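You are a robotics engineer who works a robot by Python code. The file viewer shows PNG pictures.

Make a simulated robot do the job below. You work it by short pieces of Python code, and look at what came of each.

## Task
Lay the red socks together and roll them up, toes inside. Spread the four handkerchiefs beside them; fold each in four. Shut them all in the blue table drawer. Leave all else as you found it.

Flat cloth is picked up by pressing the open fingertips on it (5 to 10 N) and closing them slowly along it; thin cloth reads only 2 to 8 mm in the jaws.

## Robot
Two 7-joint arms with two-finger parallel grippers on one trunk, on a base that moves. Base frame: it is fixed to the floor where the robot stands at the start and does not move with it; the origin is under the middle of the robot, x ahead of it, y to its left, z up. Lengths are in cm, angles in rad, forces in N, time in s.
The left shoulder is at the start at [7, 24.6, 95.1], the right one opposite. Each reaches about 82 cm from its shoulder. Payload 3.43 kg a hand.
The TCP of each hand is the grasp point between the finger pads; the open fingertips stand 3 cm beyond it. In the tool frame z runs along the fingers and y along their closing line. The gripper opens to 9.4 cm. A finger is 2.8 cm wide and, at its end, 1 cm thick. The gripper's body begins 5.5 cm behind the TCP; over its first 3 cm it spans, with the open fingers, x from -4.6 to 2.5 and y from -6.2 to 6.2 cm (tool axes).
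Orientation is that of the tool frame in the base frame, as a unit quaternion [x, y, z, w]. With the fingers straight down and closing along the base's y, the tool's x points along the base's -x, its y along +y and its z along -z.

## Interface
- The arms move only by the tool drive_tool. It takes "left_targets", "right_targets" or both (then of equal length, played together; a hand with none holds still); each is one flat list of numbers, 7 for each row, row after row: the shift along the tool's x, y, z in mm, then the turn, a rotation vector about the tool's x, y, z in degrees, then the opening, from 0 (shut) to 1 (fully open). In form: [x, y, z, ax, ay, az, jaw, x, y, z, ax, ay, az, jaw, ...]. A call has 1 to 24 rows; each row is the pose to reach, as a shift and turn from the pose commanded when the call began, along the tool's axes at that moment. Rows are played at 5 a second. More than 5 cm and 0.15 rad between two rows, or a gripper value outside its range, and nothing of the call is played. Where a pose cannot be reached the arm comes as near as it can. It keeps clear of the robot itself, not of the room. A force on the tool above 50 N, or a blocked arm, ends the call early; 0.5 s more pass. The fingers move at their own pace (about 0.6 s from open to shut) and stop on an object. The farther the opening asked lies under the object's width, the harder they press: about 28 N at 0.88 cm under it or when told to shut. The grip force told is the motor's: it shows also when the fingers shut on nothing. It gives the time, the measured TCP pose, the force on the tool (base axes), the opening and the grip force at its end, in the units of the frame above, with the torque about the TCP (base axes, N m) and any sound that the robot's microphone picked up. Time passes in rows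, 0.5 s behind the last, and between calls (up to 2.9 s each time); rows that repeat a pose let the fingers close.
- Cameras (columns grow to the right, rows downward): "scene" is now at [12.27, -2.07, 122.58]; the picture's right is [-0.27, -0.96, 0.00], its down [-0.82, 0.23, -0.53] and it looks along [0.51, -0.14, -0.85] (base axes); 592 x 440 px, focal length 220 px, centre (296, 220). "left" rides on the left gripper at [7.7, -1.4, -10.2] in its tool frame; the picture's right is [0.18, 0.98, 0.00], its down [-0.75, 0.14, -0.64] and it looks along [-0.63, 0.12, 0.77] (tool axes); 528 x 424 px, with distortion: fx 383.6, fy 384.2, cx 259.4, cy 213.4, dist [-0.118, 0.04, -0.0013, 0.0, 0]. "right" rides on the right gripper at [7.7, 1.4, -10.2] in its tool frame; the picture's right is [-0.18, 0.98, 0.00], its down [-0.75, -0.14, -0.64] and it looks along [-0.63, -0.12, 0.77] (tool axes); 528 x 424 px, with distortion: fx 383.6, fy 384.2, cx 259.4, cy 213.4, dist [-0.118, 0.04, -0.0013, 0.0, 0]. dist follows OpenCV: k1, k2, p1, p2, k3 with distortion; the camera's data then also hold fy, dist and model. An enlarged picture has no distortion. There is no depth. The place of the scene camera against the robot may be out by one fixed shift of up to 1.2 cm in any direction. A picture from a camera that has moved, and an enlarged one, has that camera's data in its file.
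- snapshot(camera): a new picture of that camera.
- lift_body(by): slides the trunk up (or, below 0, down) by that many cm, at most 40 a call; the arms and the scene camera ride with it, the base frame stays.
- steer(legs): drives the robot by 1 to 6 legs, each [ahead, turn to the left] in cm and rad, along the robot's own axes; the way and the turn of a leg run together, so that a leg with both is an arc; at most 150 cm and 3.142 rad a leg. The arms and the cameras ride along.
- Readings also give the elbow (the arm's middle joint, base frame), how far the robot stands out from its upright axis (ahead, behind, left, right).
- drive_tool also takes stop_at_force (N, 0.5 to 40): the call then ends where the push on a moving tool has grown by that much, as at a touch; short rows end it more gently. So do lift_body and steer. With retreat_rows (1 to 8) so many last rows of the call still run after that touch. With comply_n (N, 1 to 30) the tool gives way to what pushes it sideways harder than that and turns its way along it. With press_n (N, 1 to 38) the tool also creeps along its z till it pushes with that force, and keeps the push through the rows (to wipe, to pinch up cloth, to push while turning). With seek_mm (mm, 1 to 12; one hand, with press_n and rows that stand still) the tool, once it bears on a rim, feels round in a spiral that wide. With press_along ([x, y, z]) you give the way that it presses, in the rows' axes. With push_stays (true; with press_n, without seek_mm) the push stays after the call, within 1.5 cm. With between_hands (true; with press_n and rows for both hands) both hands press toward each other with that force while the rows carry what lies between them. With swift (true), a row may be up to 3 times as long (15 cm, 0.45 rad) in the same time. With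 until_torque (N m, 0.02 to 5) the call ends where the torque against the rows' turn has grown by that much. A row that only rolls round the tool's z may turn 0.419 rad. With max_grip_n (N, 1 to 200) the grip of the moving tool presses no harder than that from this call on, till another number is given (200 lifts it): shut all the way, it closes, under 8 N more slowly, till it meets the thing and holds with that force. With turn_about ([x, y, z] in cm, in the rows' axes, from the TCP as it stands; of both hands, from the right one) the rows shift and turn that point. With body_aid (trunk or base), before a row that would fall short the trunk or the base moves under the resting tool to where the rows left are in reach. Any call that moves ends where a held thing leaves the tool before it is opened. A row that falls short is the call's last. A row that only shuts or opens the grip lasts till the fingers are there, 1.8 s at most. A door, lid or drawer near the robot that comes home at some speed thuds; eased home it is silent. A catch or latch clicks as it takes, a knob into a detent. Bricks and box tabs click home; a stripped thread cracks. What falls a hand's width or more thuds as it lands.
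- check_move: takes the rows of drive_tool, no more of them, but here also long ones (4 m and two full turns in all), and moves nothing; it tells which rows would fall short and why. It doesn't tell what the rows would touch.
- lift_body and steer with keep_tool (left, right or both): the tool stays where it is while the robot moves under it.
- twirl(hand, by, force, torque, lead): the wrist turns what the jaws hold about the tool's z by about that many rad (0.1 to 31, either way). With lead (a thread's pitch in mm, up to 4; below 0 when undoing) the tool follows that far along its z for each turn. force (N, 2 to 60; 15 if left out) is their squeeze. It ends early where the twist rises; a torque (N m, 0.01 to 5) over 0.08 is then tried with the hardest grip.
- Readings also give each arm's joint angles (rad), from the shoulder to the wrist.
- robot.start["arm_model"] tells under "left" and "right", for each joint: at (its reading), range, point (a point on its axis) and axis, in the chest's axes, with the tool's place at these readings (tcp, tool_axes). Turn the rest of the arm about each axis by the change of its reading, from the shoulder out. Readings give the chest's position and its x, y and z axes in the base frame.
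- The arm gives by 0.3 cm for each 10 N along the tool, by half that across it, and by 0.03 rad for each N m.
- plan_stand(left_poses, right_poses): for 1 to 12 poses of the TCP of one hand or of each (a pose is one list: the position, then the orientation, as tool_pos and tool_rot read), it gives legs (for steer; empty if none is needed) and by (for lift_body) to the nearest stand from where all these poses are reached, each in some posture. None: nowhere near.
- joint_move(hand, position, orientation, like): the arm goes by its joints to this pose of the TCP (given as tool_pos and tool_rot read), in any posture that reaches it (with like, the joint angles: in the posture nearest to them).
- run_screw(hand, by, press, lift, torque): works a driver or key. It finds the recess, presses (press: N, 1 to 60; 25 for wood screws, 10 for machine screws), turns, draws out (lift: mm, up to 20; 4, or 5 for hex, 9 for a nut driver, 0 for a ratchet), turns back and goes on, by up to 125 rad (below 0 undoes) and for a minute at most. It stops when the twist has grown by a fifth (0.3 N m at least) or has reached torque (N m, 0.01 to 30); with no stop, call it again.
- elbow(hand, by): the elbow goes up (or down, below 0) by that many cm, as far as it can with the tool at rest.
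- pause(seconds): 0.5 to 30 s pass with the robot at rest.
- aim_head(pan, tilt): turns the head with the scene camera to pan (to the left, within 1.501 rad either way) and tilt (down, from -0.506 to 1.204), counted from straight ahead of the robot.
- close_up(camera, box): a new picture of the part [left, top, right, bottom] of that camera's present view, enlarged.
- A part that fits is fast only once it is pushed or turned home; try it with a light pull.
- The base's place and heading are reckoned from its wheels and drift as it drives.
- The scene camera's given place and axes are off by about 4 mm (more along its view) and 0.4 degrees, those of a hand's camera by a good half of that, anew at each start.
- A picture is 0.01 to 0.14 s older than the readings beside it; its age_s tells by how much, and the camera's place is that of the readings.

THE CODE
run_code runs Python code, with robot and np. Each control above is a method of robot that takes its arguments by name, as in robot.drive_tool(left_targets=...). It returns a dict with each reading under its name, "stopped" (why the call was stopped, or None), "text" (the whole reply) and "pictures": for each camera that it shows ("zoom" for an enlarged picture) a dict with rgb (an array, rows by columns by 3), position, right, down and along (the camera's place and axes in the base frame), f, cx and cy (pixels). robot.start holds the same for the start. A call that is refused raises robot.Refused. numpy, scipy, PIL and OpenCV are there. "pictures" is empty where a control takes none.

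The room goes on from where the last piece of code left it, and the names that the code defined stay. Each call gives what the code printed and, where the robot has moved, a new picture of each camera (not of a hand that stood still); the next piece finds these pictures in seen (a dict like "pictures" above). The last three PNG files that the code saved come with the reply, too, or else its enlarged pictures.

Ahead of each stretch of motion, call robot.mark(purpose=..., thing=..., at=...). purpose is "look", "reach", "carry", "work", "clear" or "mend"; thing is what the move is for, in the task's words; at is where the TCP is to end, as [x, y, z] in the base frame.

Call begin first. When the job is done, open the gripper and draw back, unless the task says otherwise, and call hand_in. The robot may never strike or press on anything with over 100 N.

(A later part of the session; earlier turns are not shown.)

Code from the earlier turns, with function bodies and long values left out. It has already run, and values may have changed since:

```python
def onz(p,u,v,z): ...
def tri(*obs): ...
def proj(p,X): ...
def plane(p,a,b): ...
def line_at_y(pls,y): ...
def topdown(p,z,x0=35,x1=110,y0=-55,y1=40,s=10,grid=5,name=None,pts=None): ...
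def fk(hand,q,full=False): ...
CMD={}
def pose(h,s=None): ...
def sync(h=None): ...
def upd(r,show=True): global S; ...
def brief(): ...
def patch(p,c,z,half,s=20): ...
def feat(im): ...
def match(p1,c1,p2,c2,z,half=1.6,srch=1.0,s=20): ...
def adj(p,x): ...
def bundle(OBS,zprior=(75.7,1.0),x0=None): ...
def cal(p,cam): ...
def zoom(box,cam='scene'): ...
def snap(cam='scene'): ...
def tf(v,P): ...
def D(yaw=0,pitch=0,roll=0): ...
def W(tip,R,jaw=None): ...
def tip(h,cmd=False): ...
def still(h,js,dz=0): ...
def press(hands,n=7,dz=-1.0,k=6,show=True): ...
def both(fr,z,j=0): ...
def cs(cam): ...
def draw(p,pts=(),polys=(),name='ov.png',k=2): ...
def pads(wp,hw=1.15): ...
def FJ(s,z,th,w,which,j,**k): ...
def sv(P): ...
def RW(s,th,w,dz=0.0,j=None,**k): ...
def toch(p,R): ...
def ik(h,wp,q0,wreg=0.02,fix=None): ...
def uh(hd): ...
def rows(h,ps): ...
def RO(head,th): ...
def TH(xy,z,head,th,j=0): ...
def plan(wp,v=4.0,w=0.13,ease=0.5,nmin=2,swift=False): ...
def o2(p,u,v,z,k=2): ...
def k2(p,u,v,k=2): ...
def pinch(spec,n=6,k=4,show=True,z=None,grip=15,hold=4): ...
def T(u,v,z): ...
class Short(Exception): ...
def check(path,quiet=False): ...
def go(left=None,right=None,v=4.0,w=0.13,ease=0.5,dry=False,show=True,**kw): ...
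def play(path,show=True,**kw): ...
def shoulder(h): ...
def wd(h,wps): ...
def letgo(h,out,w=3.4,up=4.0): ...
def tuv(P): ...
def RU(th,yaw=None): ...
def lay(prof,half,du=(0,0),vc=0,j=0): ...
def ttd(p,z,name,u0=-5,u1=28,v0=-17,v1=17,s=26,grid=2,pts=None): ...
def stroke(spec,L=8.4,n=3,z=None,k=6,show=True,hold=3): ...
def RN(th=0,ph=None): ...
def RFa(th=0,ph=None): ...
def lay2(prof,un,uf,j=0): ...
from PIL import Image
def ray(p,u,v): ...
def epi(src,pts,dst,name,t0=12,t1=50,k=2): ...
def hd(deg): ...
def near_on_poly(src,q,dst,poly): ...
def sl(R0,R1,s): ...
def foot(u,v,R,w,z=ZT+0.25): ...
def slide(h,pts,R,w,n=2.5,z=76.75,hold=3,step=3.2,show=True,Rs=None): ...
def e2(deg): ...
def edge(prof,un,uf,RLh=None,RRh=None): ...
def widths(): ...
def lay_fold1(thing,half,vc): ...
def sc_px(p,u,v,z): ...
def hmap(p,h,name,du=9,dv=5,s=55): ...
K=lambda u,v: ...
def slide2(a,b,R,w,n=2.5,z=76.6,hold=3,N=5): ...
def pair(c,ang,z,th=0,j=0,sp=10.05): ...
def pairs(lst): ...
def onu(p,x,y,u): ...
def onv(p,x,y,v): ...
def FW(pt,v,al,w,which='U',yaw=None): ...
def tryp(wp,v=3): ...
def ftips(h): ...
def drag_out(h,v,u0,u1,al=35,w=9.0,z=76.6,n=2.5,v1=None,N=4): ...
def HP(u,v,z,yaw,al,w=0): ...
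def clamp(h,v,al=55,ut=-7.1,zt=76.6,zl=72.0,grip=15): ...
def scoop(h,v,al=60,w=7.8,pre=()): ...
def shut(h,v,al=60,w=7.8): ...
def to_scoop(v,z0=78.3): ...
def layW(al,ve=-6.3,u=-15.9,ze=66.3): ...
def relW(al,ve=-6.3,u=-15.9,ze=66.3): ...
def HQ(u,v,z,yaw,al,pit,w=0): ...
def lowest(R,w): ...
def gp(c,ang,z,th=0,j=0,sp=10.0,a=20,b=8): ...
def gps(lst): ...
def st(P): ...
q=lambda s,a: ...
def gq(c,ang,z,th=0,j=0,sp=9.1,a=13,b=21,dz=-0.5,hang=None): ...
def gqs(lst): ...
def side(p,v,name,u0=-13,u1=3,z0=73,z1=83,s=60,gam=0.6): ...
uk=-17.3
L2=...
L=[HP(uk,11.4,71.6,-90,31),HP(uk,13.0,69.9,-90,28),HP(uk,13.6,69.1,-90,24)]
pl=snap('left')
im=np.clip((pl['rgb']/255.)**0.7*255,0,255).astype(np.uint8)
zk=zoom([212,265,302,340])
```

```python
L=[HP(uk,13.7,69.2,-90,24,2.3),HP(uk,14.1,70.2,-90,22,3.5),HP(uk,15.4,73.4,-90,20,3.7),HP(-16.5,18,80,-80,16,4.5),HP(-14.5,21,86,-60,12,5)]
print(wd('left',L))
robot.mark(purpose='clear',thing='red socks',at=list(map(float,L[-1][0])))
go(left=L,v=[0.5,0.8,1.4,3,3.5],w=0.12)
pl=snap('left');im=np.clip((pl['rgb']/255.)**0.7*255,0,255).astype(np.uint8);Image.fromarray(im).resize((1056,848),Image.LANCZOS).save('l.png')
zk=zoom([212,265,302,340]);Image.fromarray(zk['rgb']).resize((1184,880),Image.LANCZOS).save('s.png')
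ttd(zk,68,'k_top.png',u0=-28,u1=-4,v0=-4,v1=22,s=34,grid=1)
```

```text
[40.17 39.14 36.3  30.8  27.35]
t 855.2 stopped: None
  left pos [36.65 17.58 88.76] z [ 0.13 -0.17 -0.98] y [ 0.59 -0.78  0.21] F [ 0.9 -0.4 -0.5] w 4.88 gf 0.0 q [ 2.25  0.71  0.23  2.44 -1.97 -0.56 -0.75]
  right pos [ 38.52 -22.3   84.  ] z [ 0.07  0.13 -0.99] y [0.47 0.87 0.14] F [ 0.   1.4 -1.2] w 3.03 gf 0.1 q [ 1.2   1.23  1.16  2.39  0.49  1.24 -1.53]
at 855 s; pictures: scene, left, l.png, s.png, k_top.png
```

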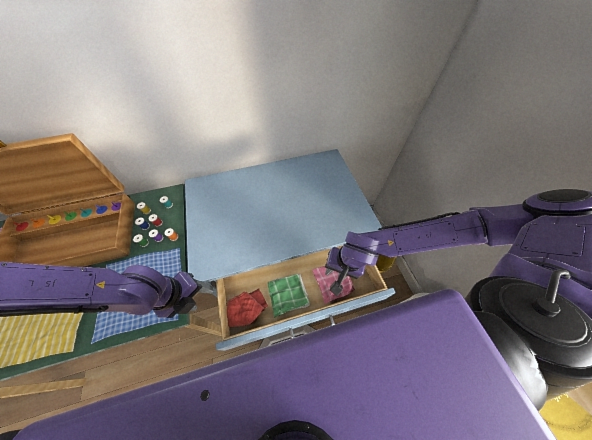

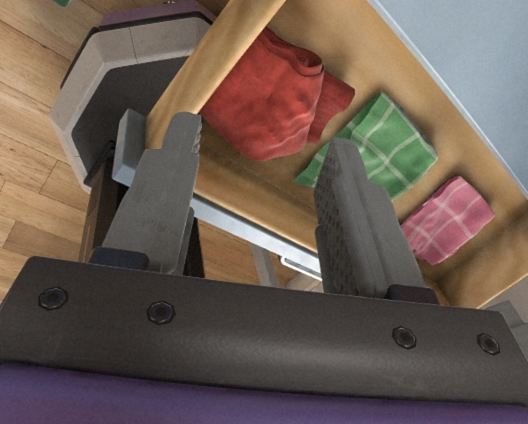

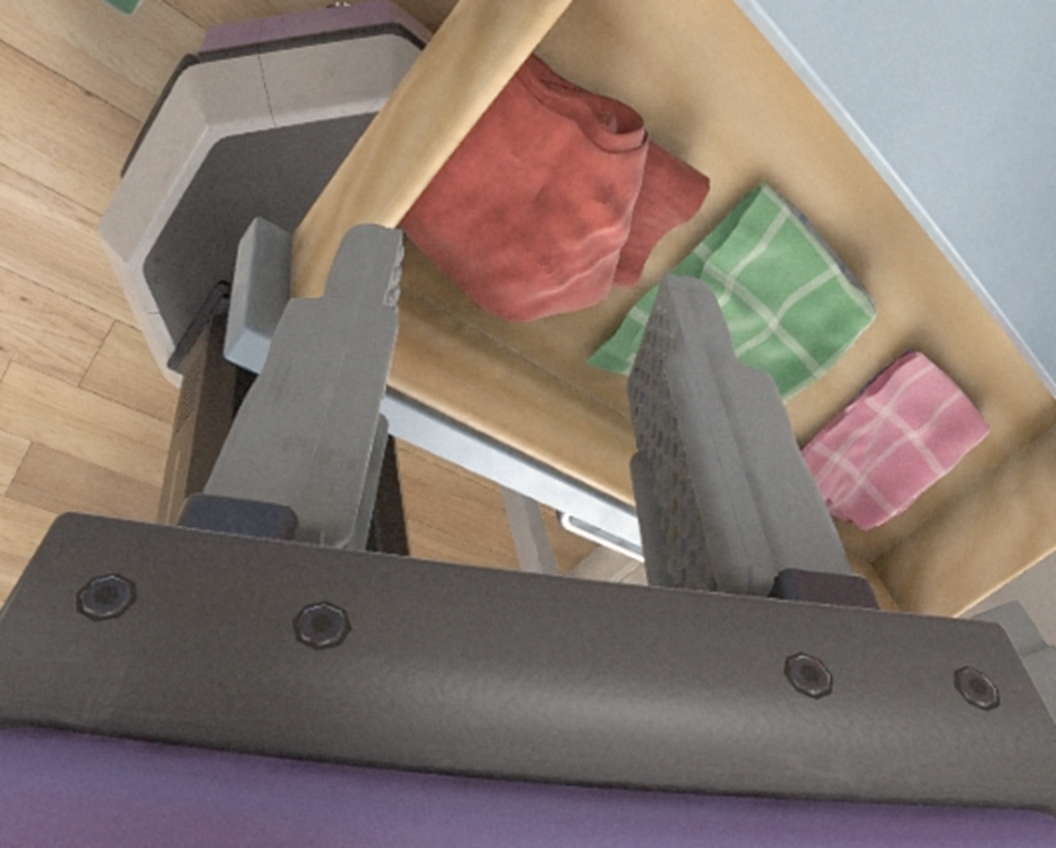

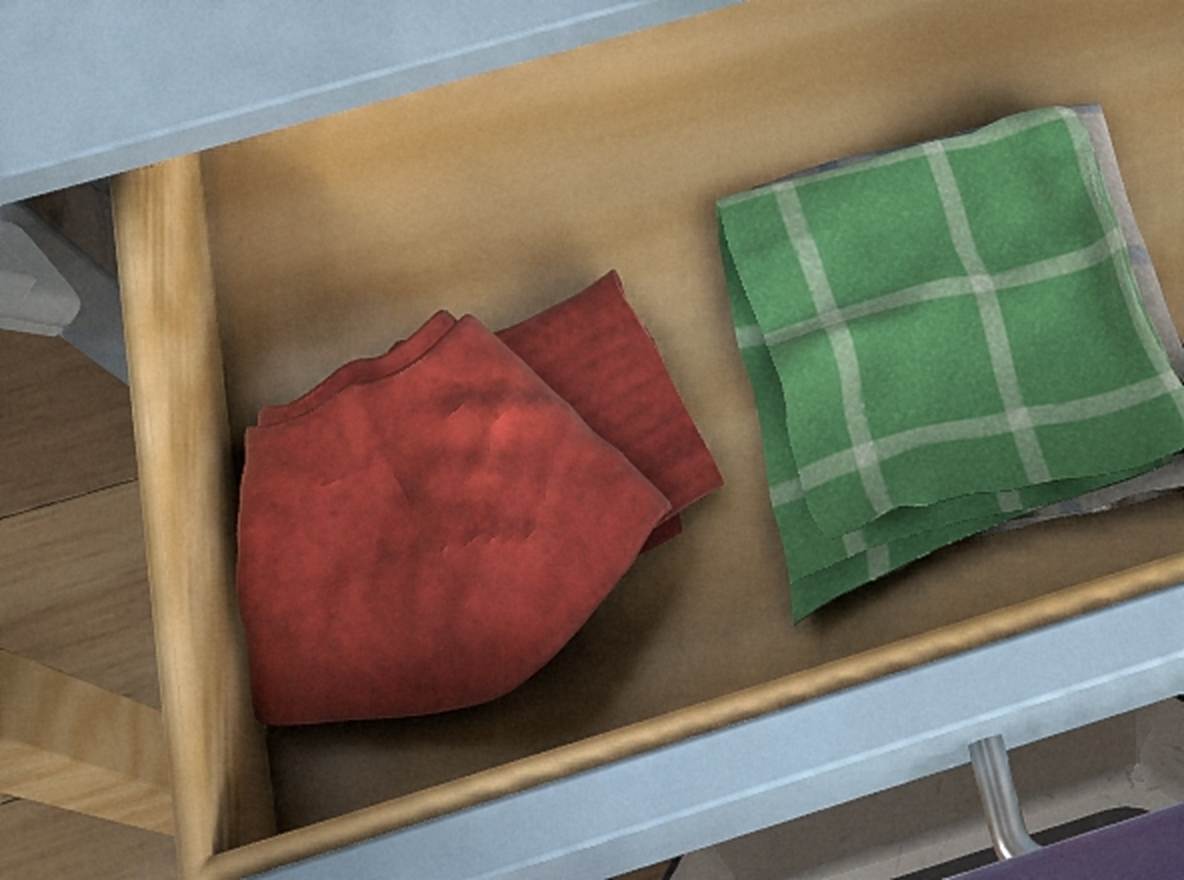

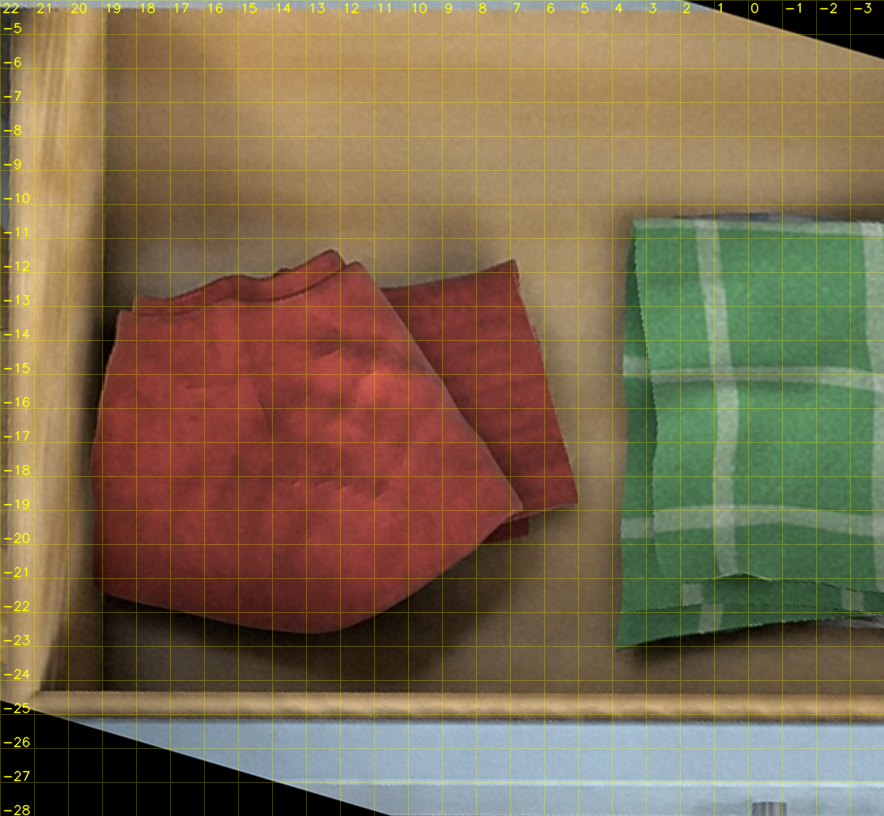

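```python
for nm,a,b in (('heel',(608,300),(670,510)),('loop',(645,143),(467,316)),('wrinkle',(600,245),(500,430))):
    X,e=tri(k2(pl,*a),k2(zk,*b));print(nm,np.round(tuv(X),2),e)
zd=zoom([212,245,400,355]);Image.fromarray(zd['rgb']).resize((1184,int(1184*zd['rgb'].shape[0]/zd['rgb'].shape[1])),Image.LANCZOS).save('s.png')
zl=zoom([180,0,528,290],'left');im=np.clip((zl['rgb']/255.)**0.8*255,0,255).astype(np.uint8);Image.fromarray(im).resize((im.shape[1]*2,im.shape[0]*2),Image.LANCZOS).save('l.png')
ttd(zd,73.6,'d_top.png',u0=-34,u1=-4,v0=-40,v1=24,s=17,grid=2)
vd=-7.8
Rr=[HP(-24.5,-12.5,79.2,22,19,1.0),HP(-30.0,-8.4,77.2,3,25,0),HP(-30.1,vd,72.6,0,25,0),HP(-29.2,vd,71.6,0,25,0),HP(-26,vd,71.5,0,25,0),HP(-9.8,vd,71.5,0,25,0)]
print(wd('right',Rr));go(right=Rr,dry=True)
```

```text
heel [-18.82   6.62  67.72] [0.19, 0.19]
loop [-12.02  11.41  68.82] [0.04, 0.04]
wrinkle [-16.05  10.8   70.62] [0.07, 0.07]
[25.44 29.03 33.6  34.53 34.9  40.42]
15 rows: every row is in reach
at 855 s; pictures: scene, s.png, l.png, d_top.png
```

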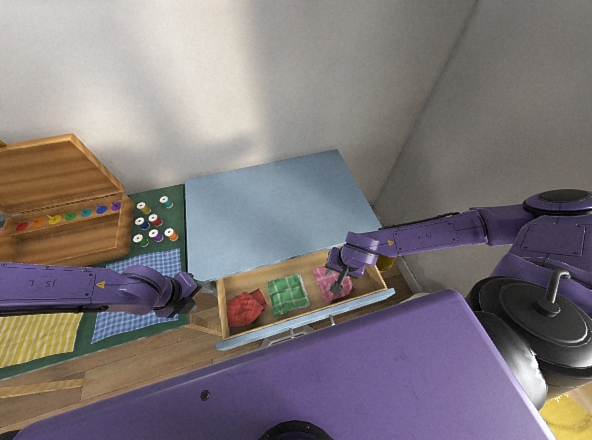

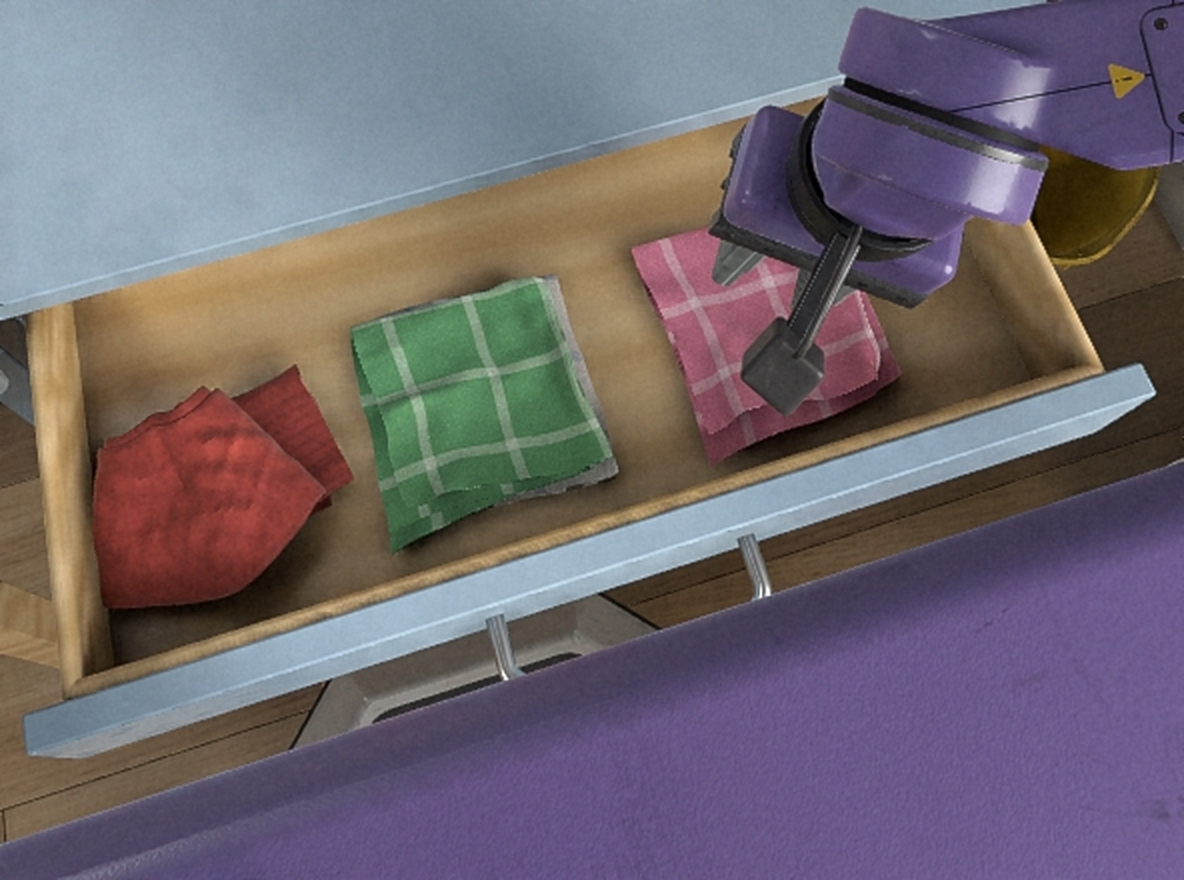

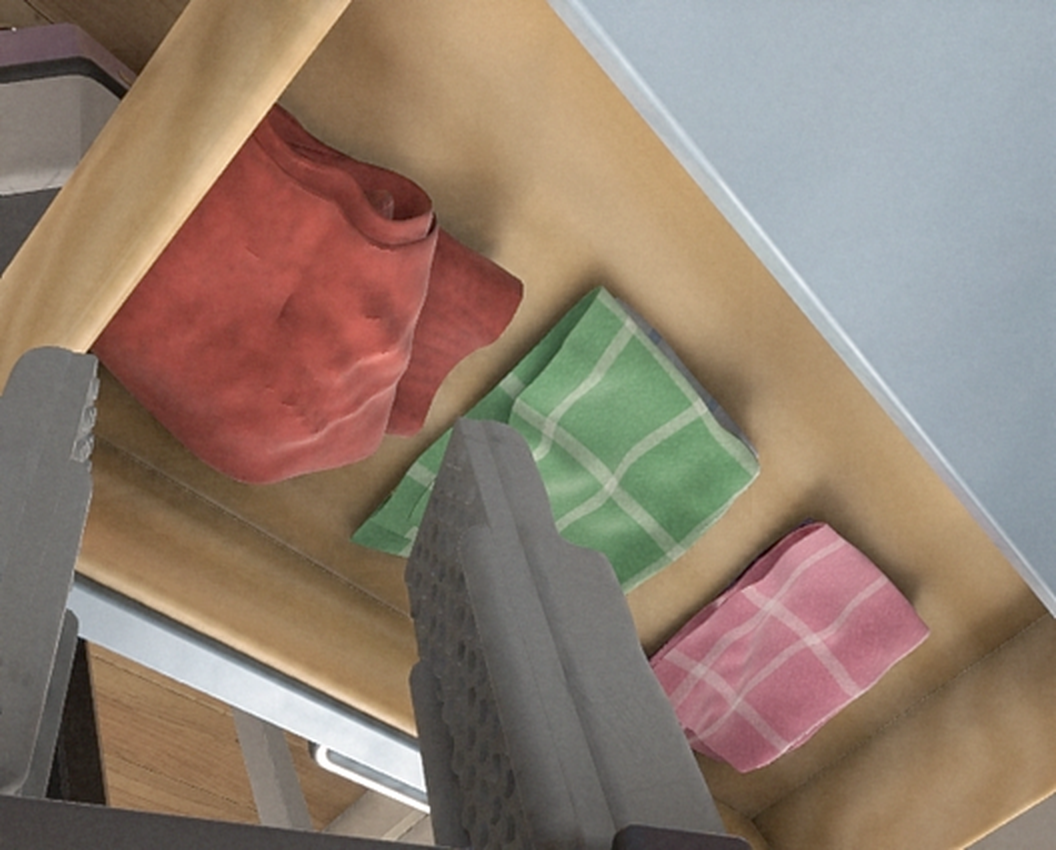

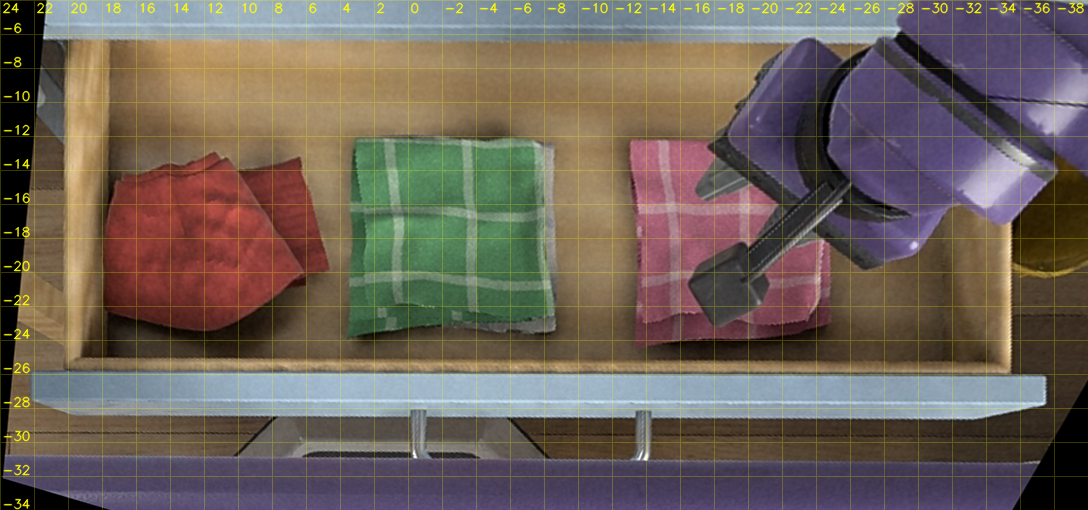

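```python
Rr=[HP(-24.5,-10.8,78.4,22,17,1.0),HP(-29.9,-8.2,76.8,3,25,0),HP(-30.1,vd,72.8,0,25,0),HP(-29.1,vd,71.6,0,25,0)]
robot.mark(purpose='reach',thing='blue table drawer',at=list(map(float,Rr[-1][0])))
go(right=Rr,v=[3,3,2,1],w=0.13,show=False)
Rr=[HP(-27.6,vd,71.55,0,25,0),HP(-24,vd,71.5,0,25,0),HP(-13,vd,71.5,0,25,0),HP(-9.6,vd,71.5,0,25,0)]
robot.mark(purpose='work',thing='blue table drawer',at=list(map(float,HP(-7.2,vd,71.5,0,25,0)[0])))
r=go(right=Rr,v=[0.6,1.3,1.8,1.1],w=0.13)
print(tuv(tip('right')))
zd=zoom([200,225,400,335]);ttd(zd,73.6,'d_top.png',u0=-20,u1=2,v0=-42,v1=26,s=16,grid=2)
```

```text
!! off right [-0.74 -0.1   0.1 ] 0.01477335094602091
t 861.7 stopped: None
  left pos [36.47 17.55 88.77] z [ 0.13 -0.17 -0.98] y [ 0.59 -0.78  0.21] F [ 0.7 -0.3 -0.3] w 4.88 gf 0.0 q [ 2.25  0.72  0.23  2.44 -1.97 -0.56 -0.75]
  right pos [ 43.39 -11.13  74.32] z [ 0.41  0.05 -0.91] y [0.91 0.1  0.41] F [-14.8  -1.3  -0.5] w 0.0 gf 22.2 q [ 0.78  0.66  1.38  1.95 -0.18  1.48 -0.35]
[-10.39  -7.81  71.58]
at 862 s; pictures: scene, right, d_top.png
```

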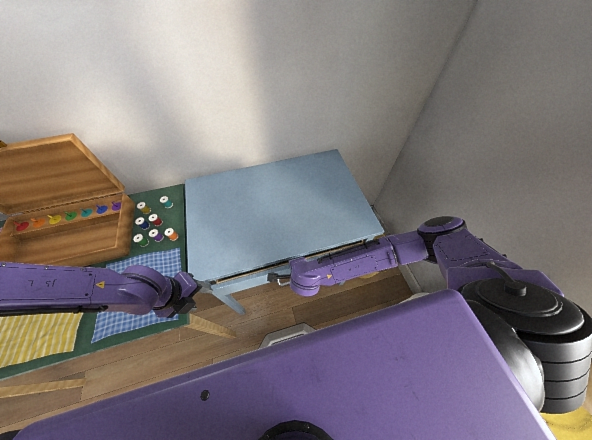

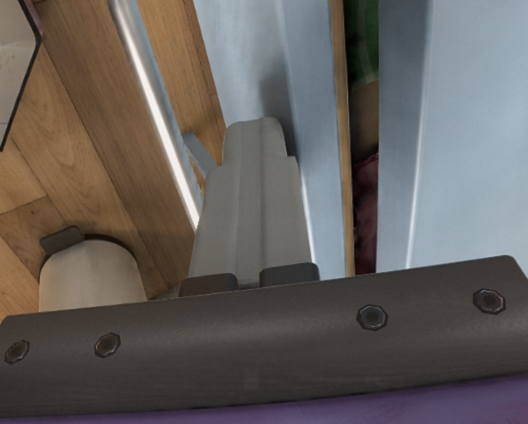

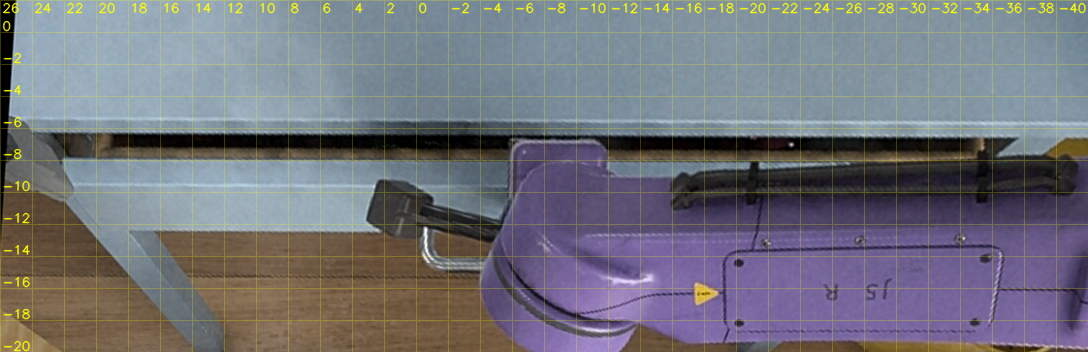

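```python
CMD['right']=(Rr[-1][0],Rr[-1][1])
us=[-9.3,-8.85,-8.4,-7.95,-7.55,-7.2,-6.95,-6.72,-6.5,-6.3,-6.1,-5.9,-5.7,-5.5]
ps=[HP(u_,vd,71.5,0,25,0) for u_ in us]
assert check({'right':ps},True)['ok']
r=play({'right':ps},True,stop_at_force=9)
print(tuv(tip('right')));print(r['text'][:300])
zd=zoom([200,225,400,335]);ttd(zd,73.6,'d_top.png',u0=-20,u1=2,v0=-42,v1=26,s=16,grid=2)
pr=snap('right');Image.fromarray(pr['rgb']).resize((1056,848),Image.LANCZOS).save('r.png')
```

```text
>> ["stopped in row 14 (right hand): the force on the tool changed by as much as was asked; the commanded pose now lies on the row's line, as far along as the tool got"]
t 865.2 stopped: stopped in row 14 (right hand): the force on the tool changed by as much as was asked; the commanded pose now lies on the row's line, as far along as the tool got
  left pos [36.6  17.57 88.73] z [ 0.13 -0.17 -0.98] y [ 0.59 -0.78  0.21] F [ 0.3  0.4 -0.2] w 4.88 gf 0.1 q [ 2.25  0.72  0.23  2.44 -1.97 -0.56 -0.75]
  right pos [ 46.88 -10.73  74.35] z [ 0.39  0.05 -0.92] y [0.91 0.1  0.39] F [-4.6 -0.6  0.5] w 0.0 gf 22.3 q [ 0.8   0.64  1.43  1.86 -0.07  1.42 -0.41]
[-6.92 -7.83 71.59]
clock: 865.2
left_tool_pos: [36.6, 17.57, 88.73]
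left_tool_rot: [0.944, 0.314, 0.033, 0.1]
left_force: [0.3, 0.4, -0.2]
left_wrist_torque: [-0.07, 0.06, 0.0]
left_grip_width: 4.88
left_finger_force: 0.1
left_joint angles: [2.248, 0.716, 0.234, 2.438, -1.974, -0.56, -0.75]
left_elbow: [28.6, 40.0, 13
at 865 s; pictures: scene, right, d_top.png, r.png
```

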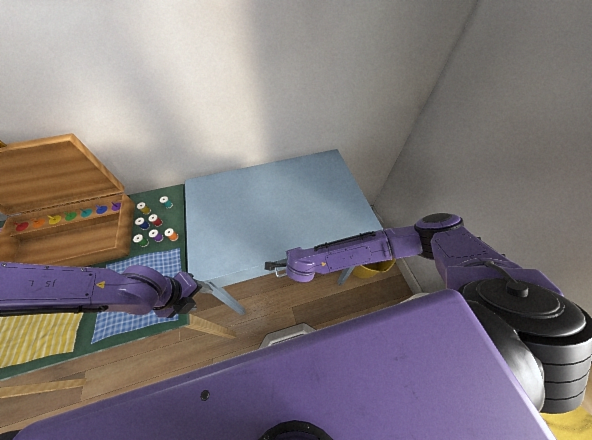

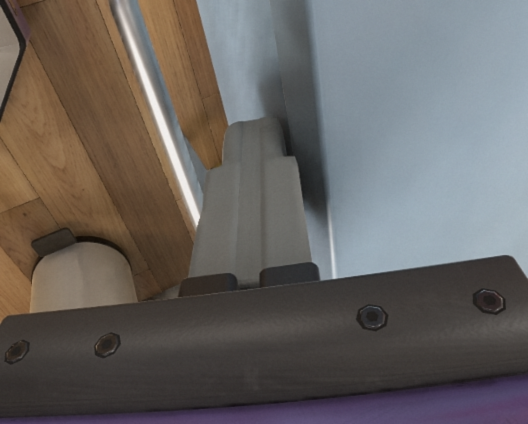

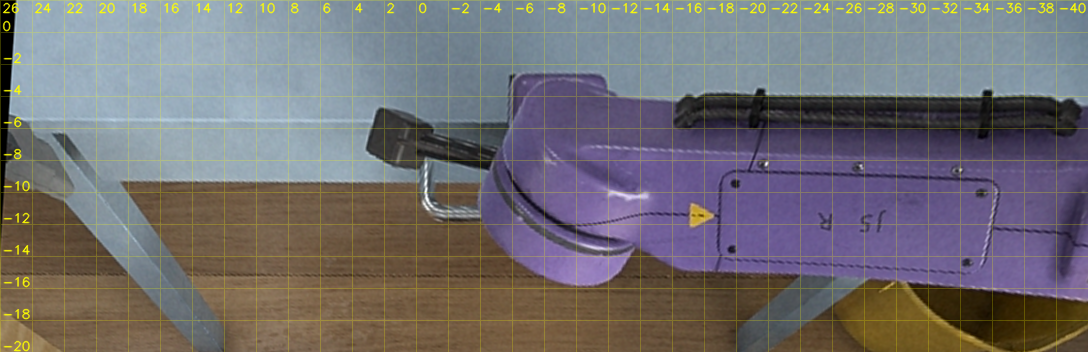

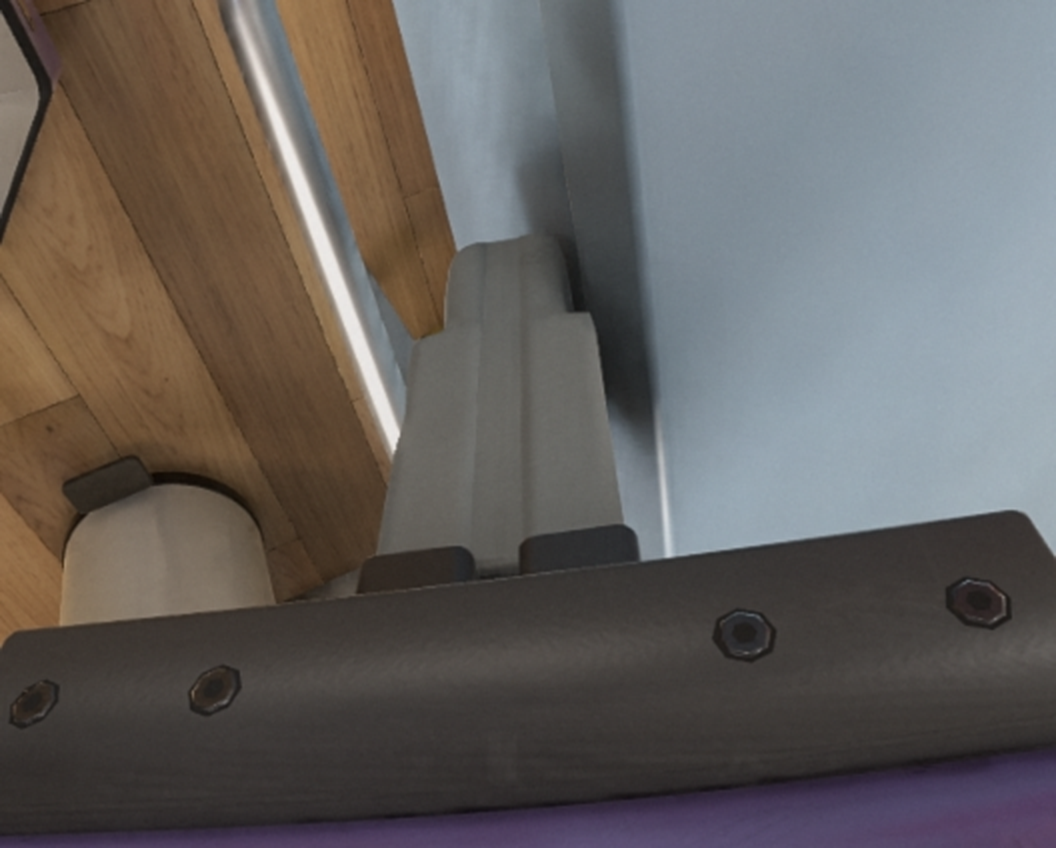

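```python
sync()
Rr=[HP(-8.0,vd,73.2,0,24,0),HP(-11.5,-9,78.5,0,22,2.5),HP(-15,-14,85,0,14,7)]
robot.mark(purpose='clear',thing='blue table drawer',at=list(map(float,Rr[-1][0])))
go(right=Rr,v=[1.5,3,3.5],w=0.13)
zd=zoom([200,225,400,335]);ttd(zd,68.95,'d_top.png',u0=-16,u1=0,v0=-42,v1=26,s=16,grid=2)
ps_=snap('scene');Image.fromarray(ps_['rgb']).resize((1184,880),Image.LANCZOS).save('s.png')
p0_=robot.start['pictures']['scene'];Image.fromarray(p0_['rgb']).resize((1184,880),Image.LANCZOS).save('start.png')
print(widths(),tuv(tip('right')),tuv(tip('left')))
```

```text
t 867.4 stopped: None
  left pos [36.63 17.58 88.71] z [ 0.13 -0.17 -0.98] y [ 0.59 -0.78  0.21] F [ 0.5 -0.1 -0.3] w 4.88 gf 0.2 q [ 2.25  0.72  0.23  2.44 -1.98 -0.56 -0.75]
  right pos [ 40.14 -17.71  87.76] z [ 0.24  0.03 -0.97] y [0.96 0.12 0.24] F [-0.3  1.8 -1.2] w 7.03 gf 0.0 q [ 0.99  1.03  1.46  2.45  0.14  1.68 -0.58]
(4.88, 7.03) [-14.89 -13.95  84.85] [-14.62  20.95  85.78]
at 867 s; pictures: scene, right, d_top.png, s.png, start.png
```

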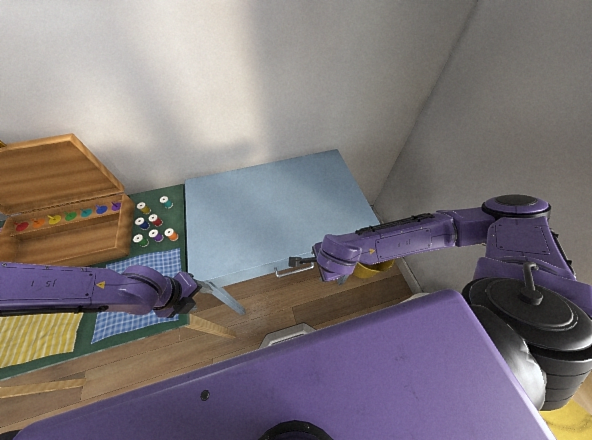

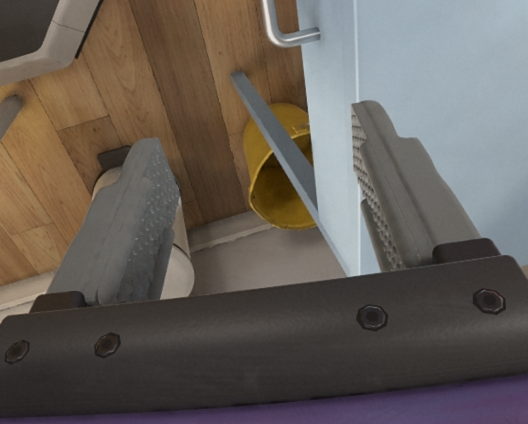

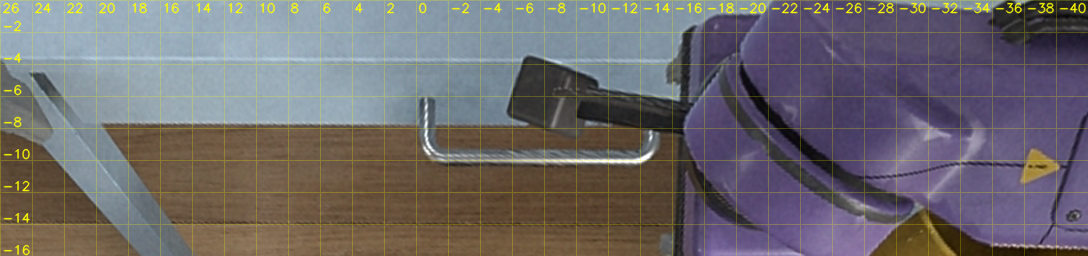

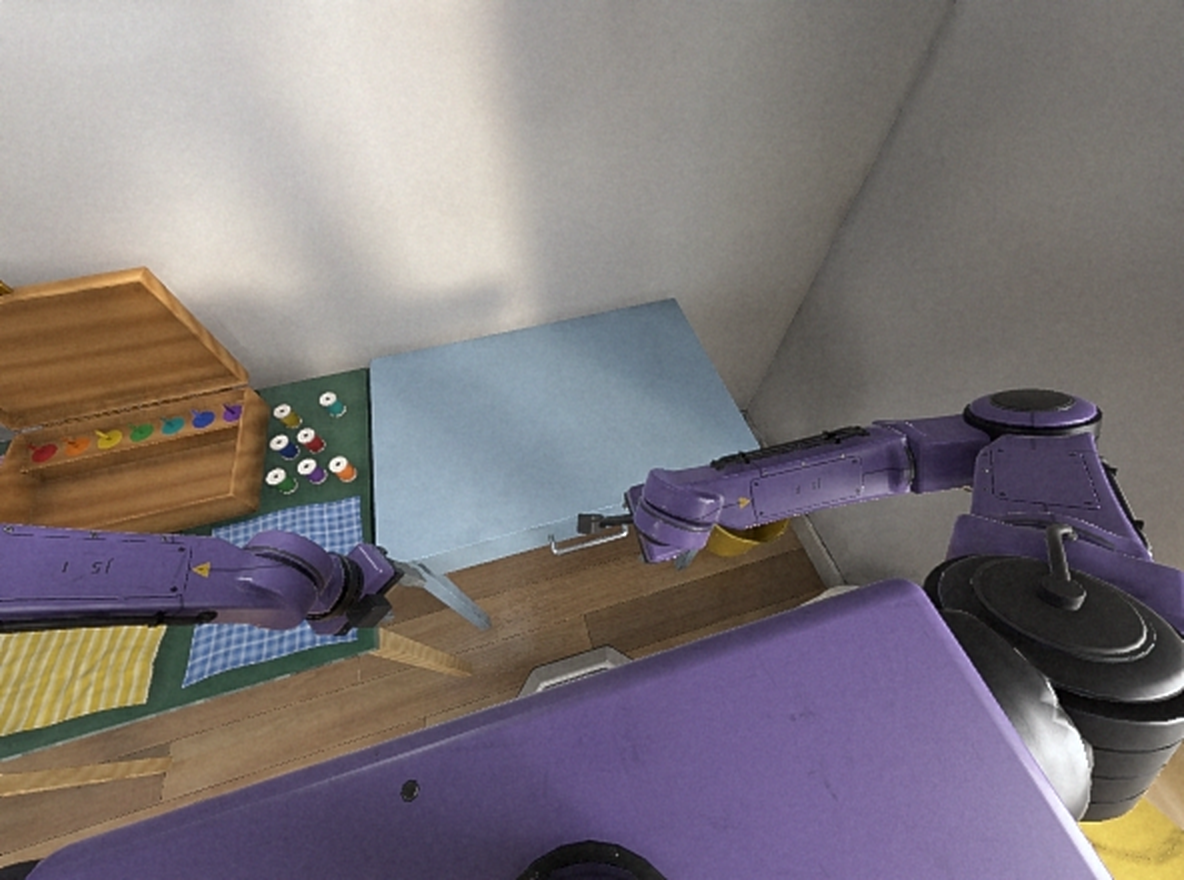

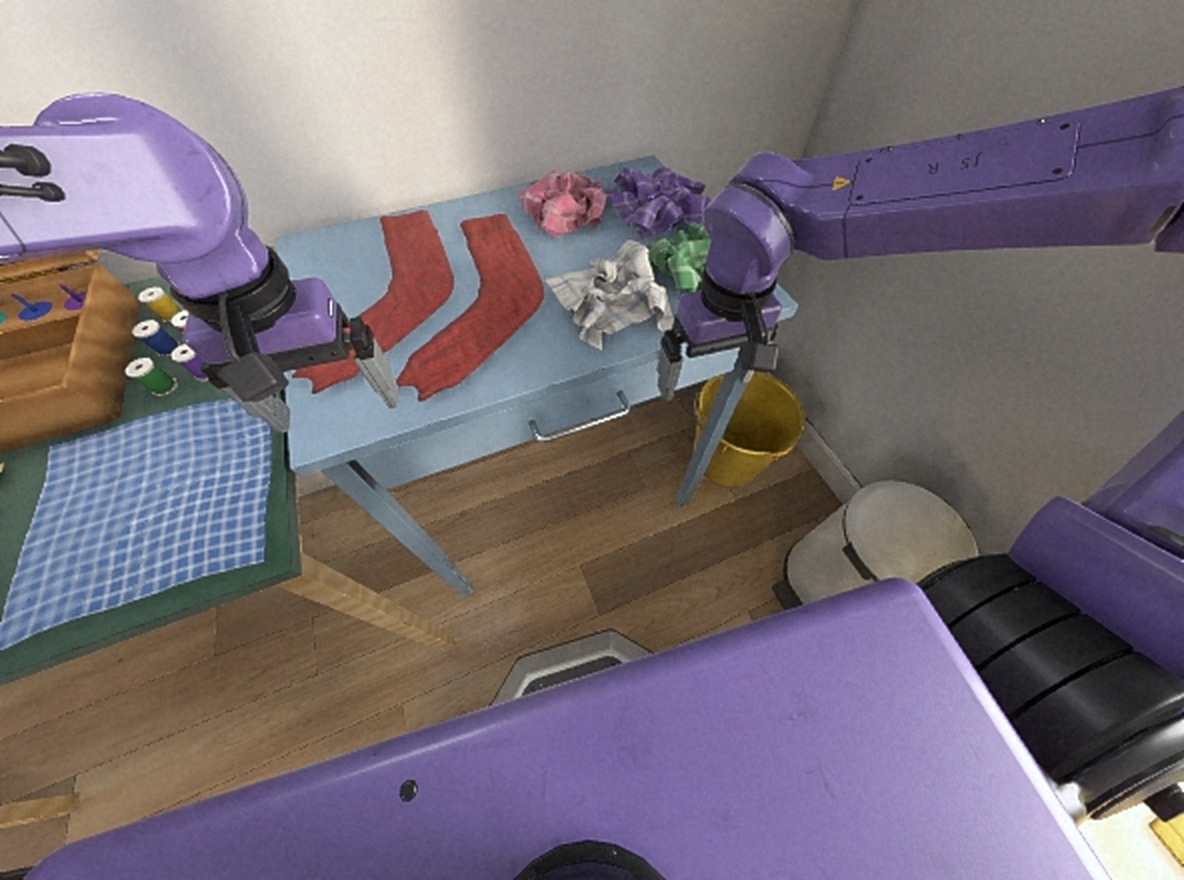

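Request:
hand_in()

```text
Handed in.
```

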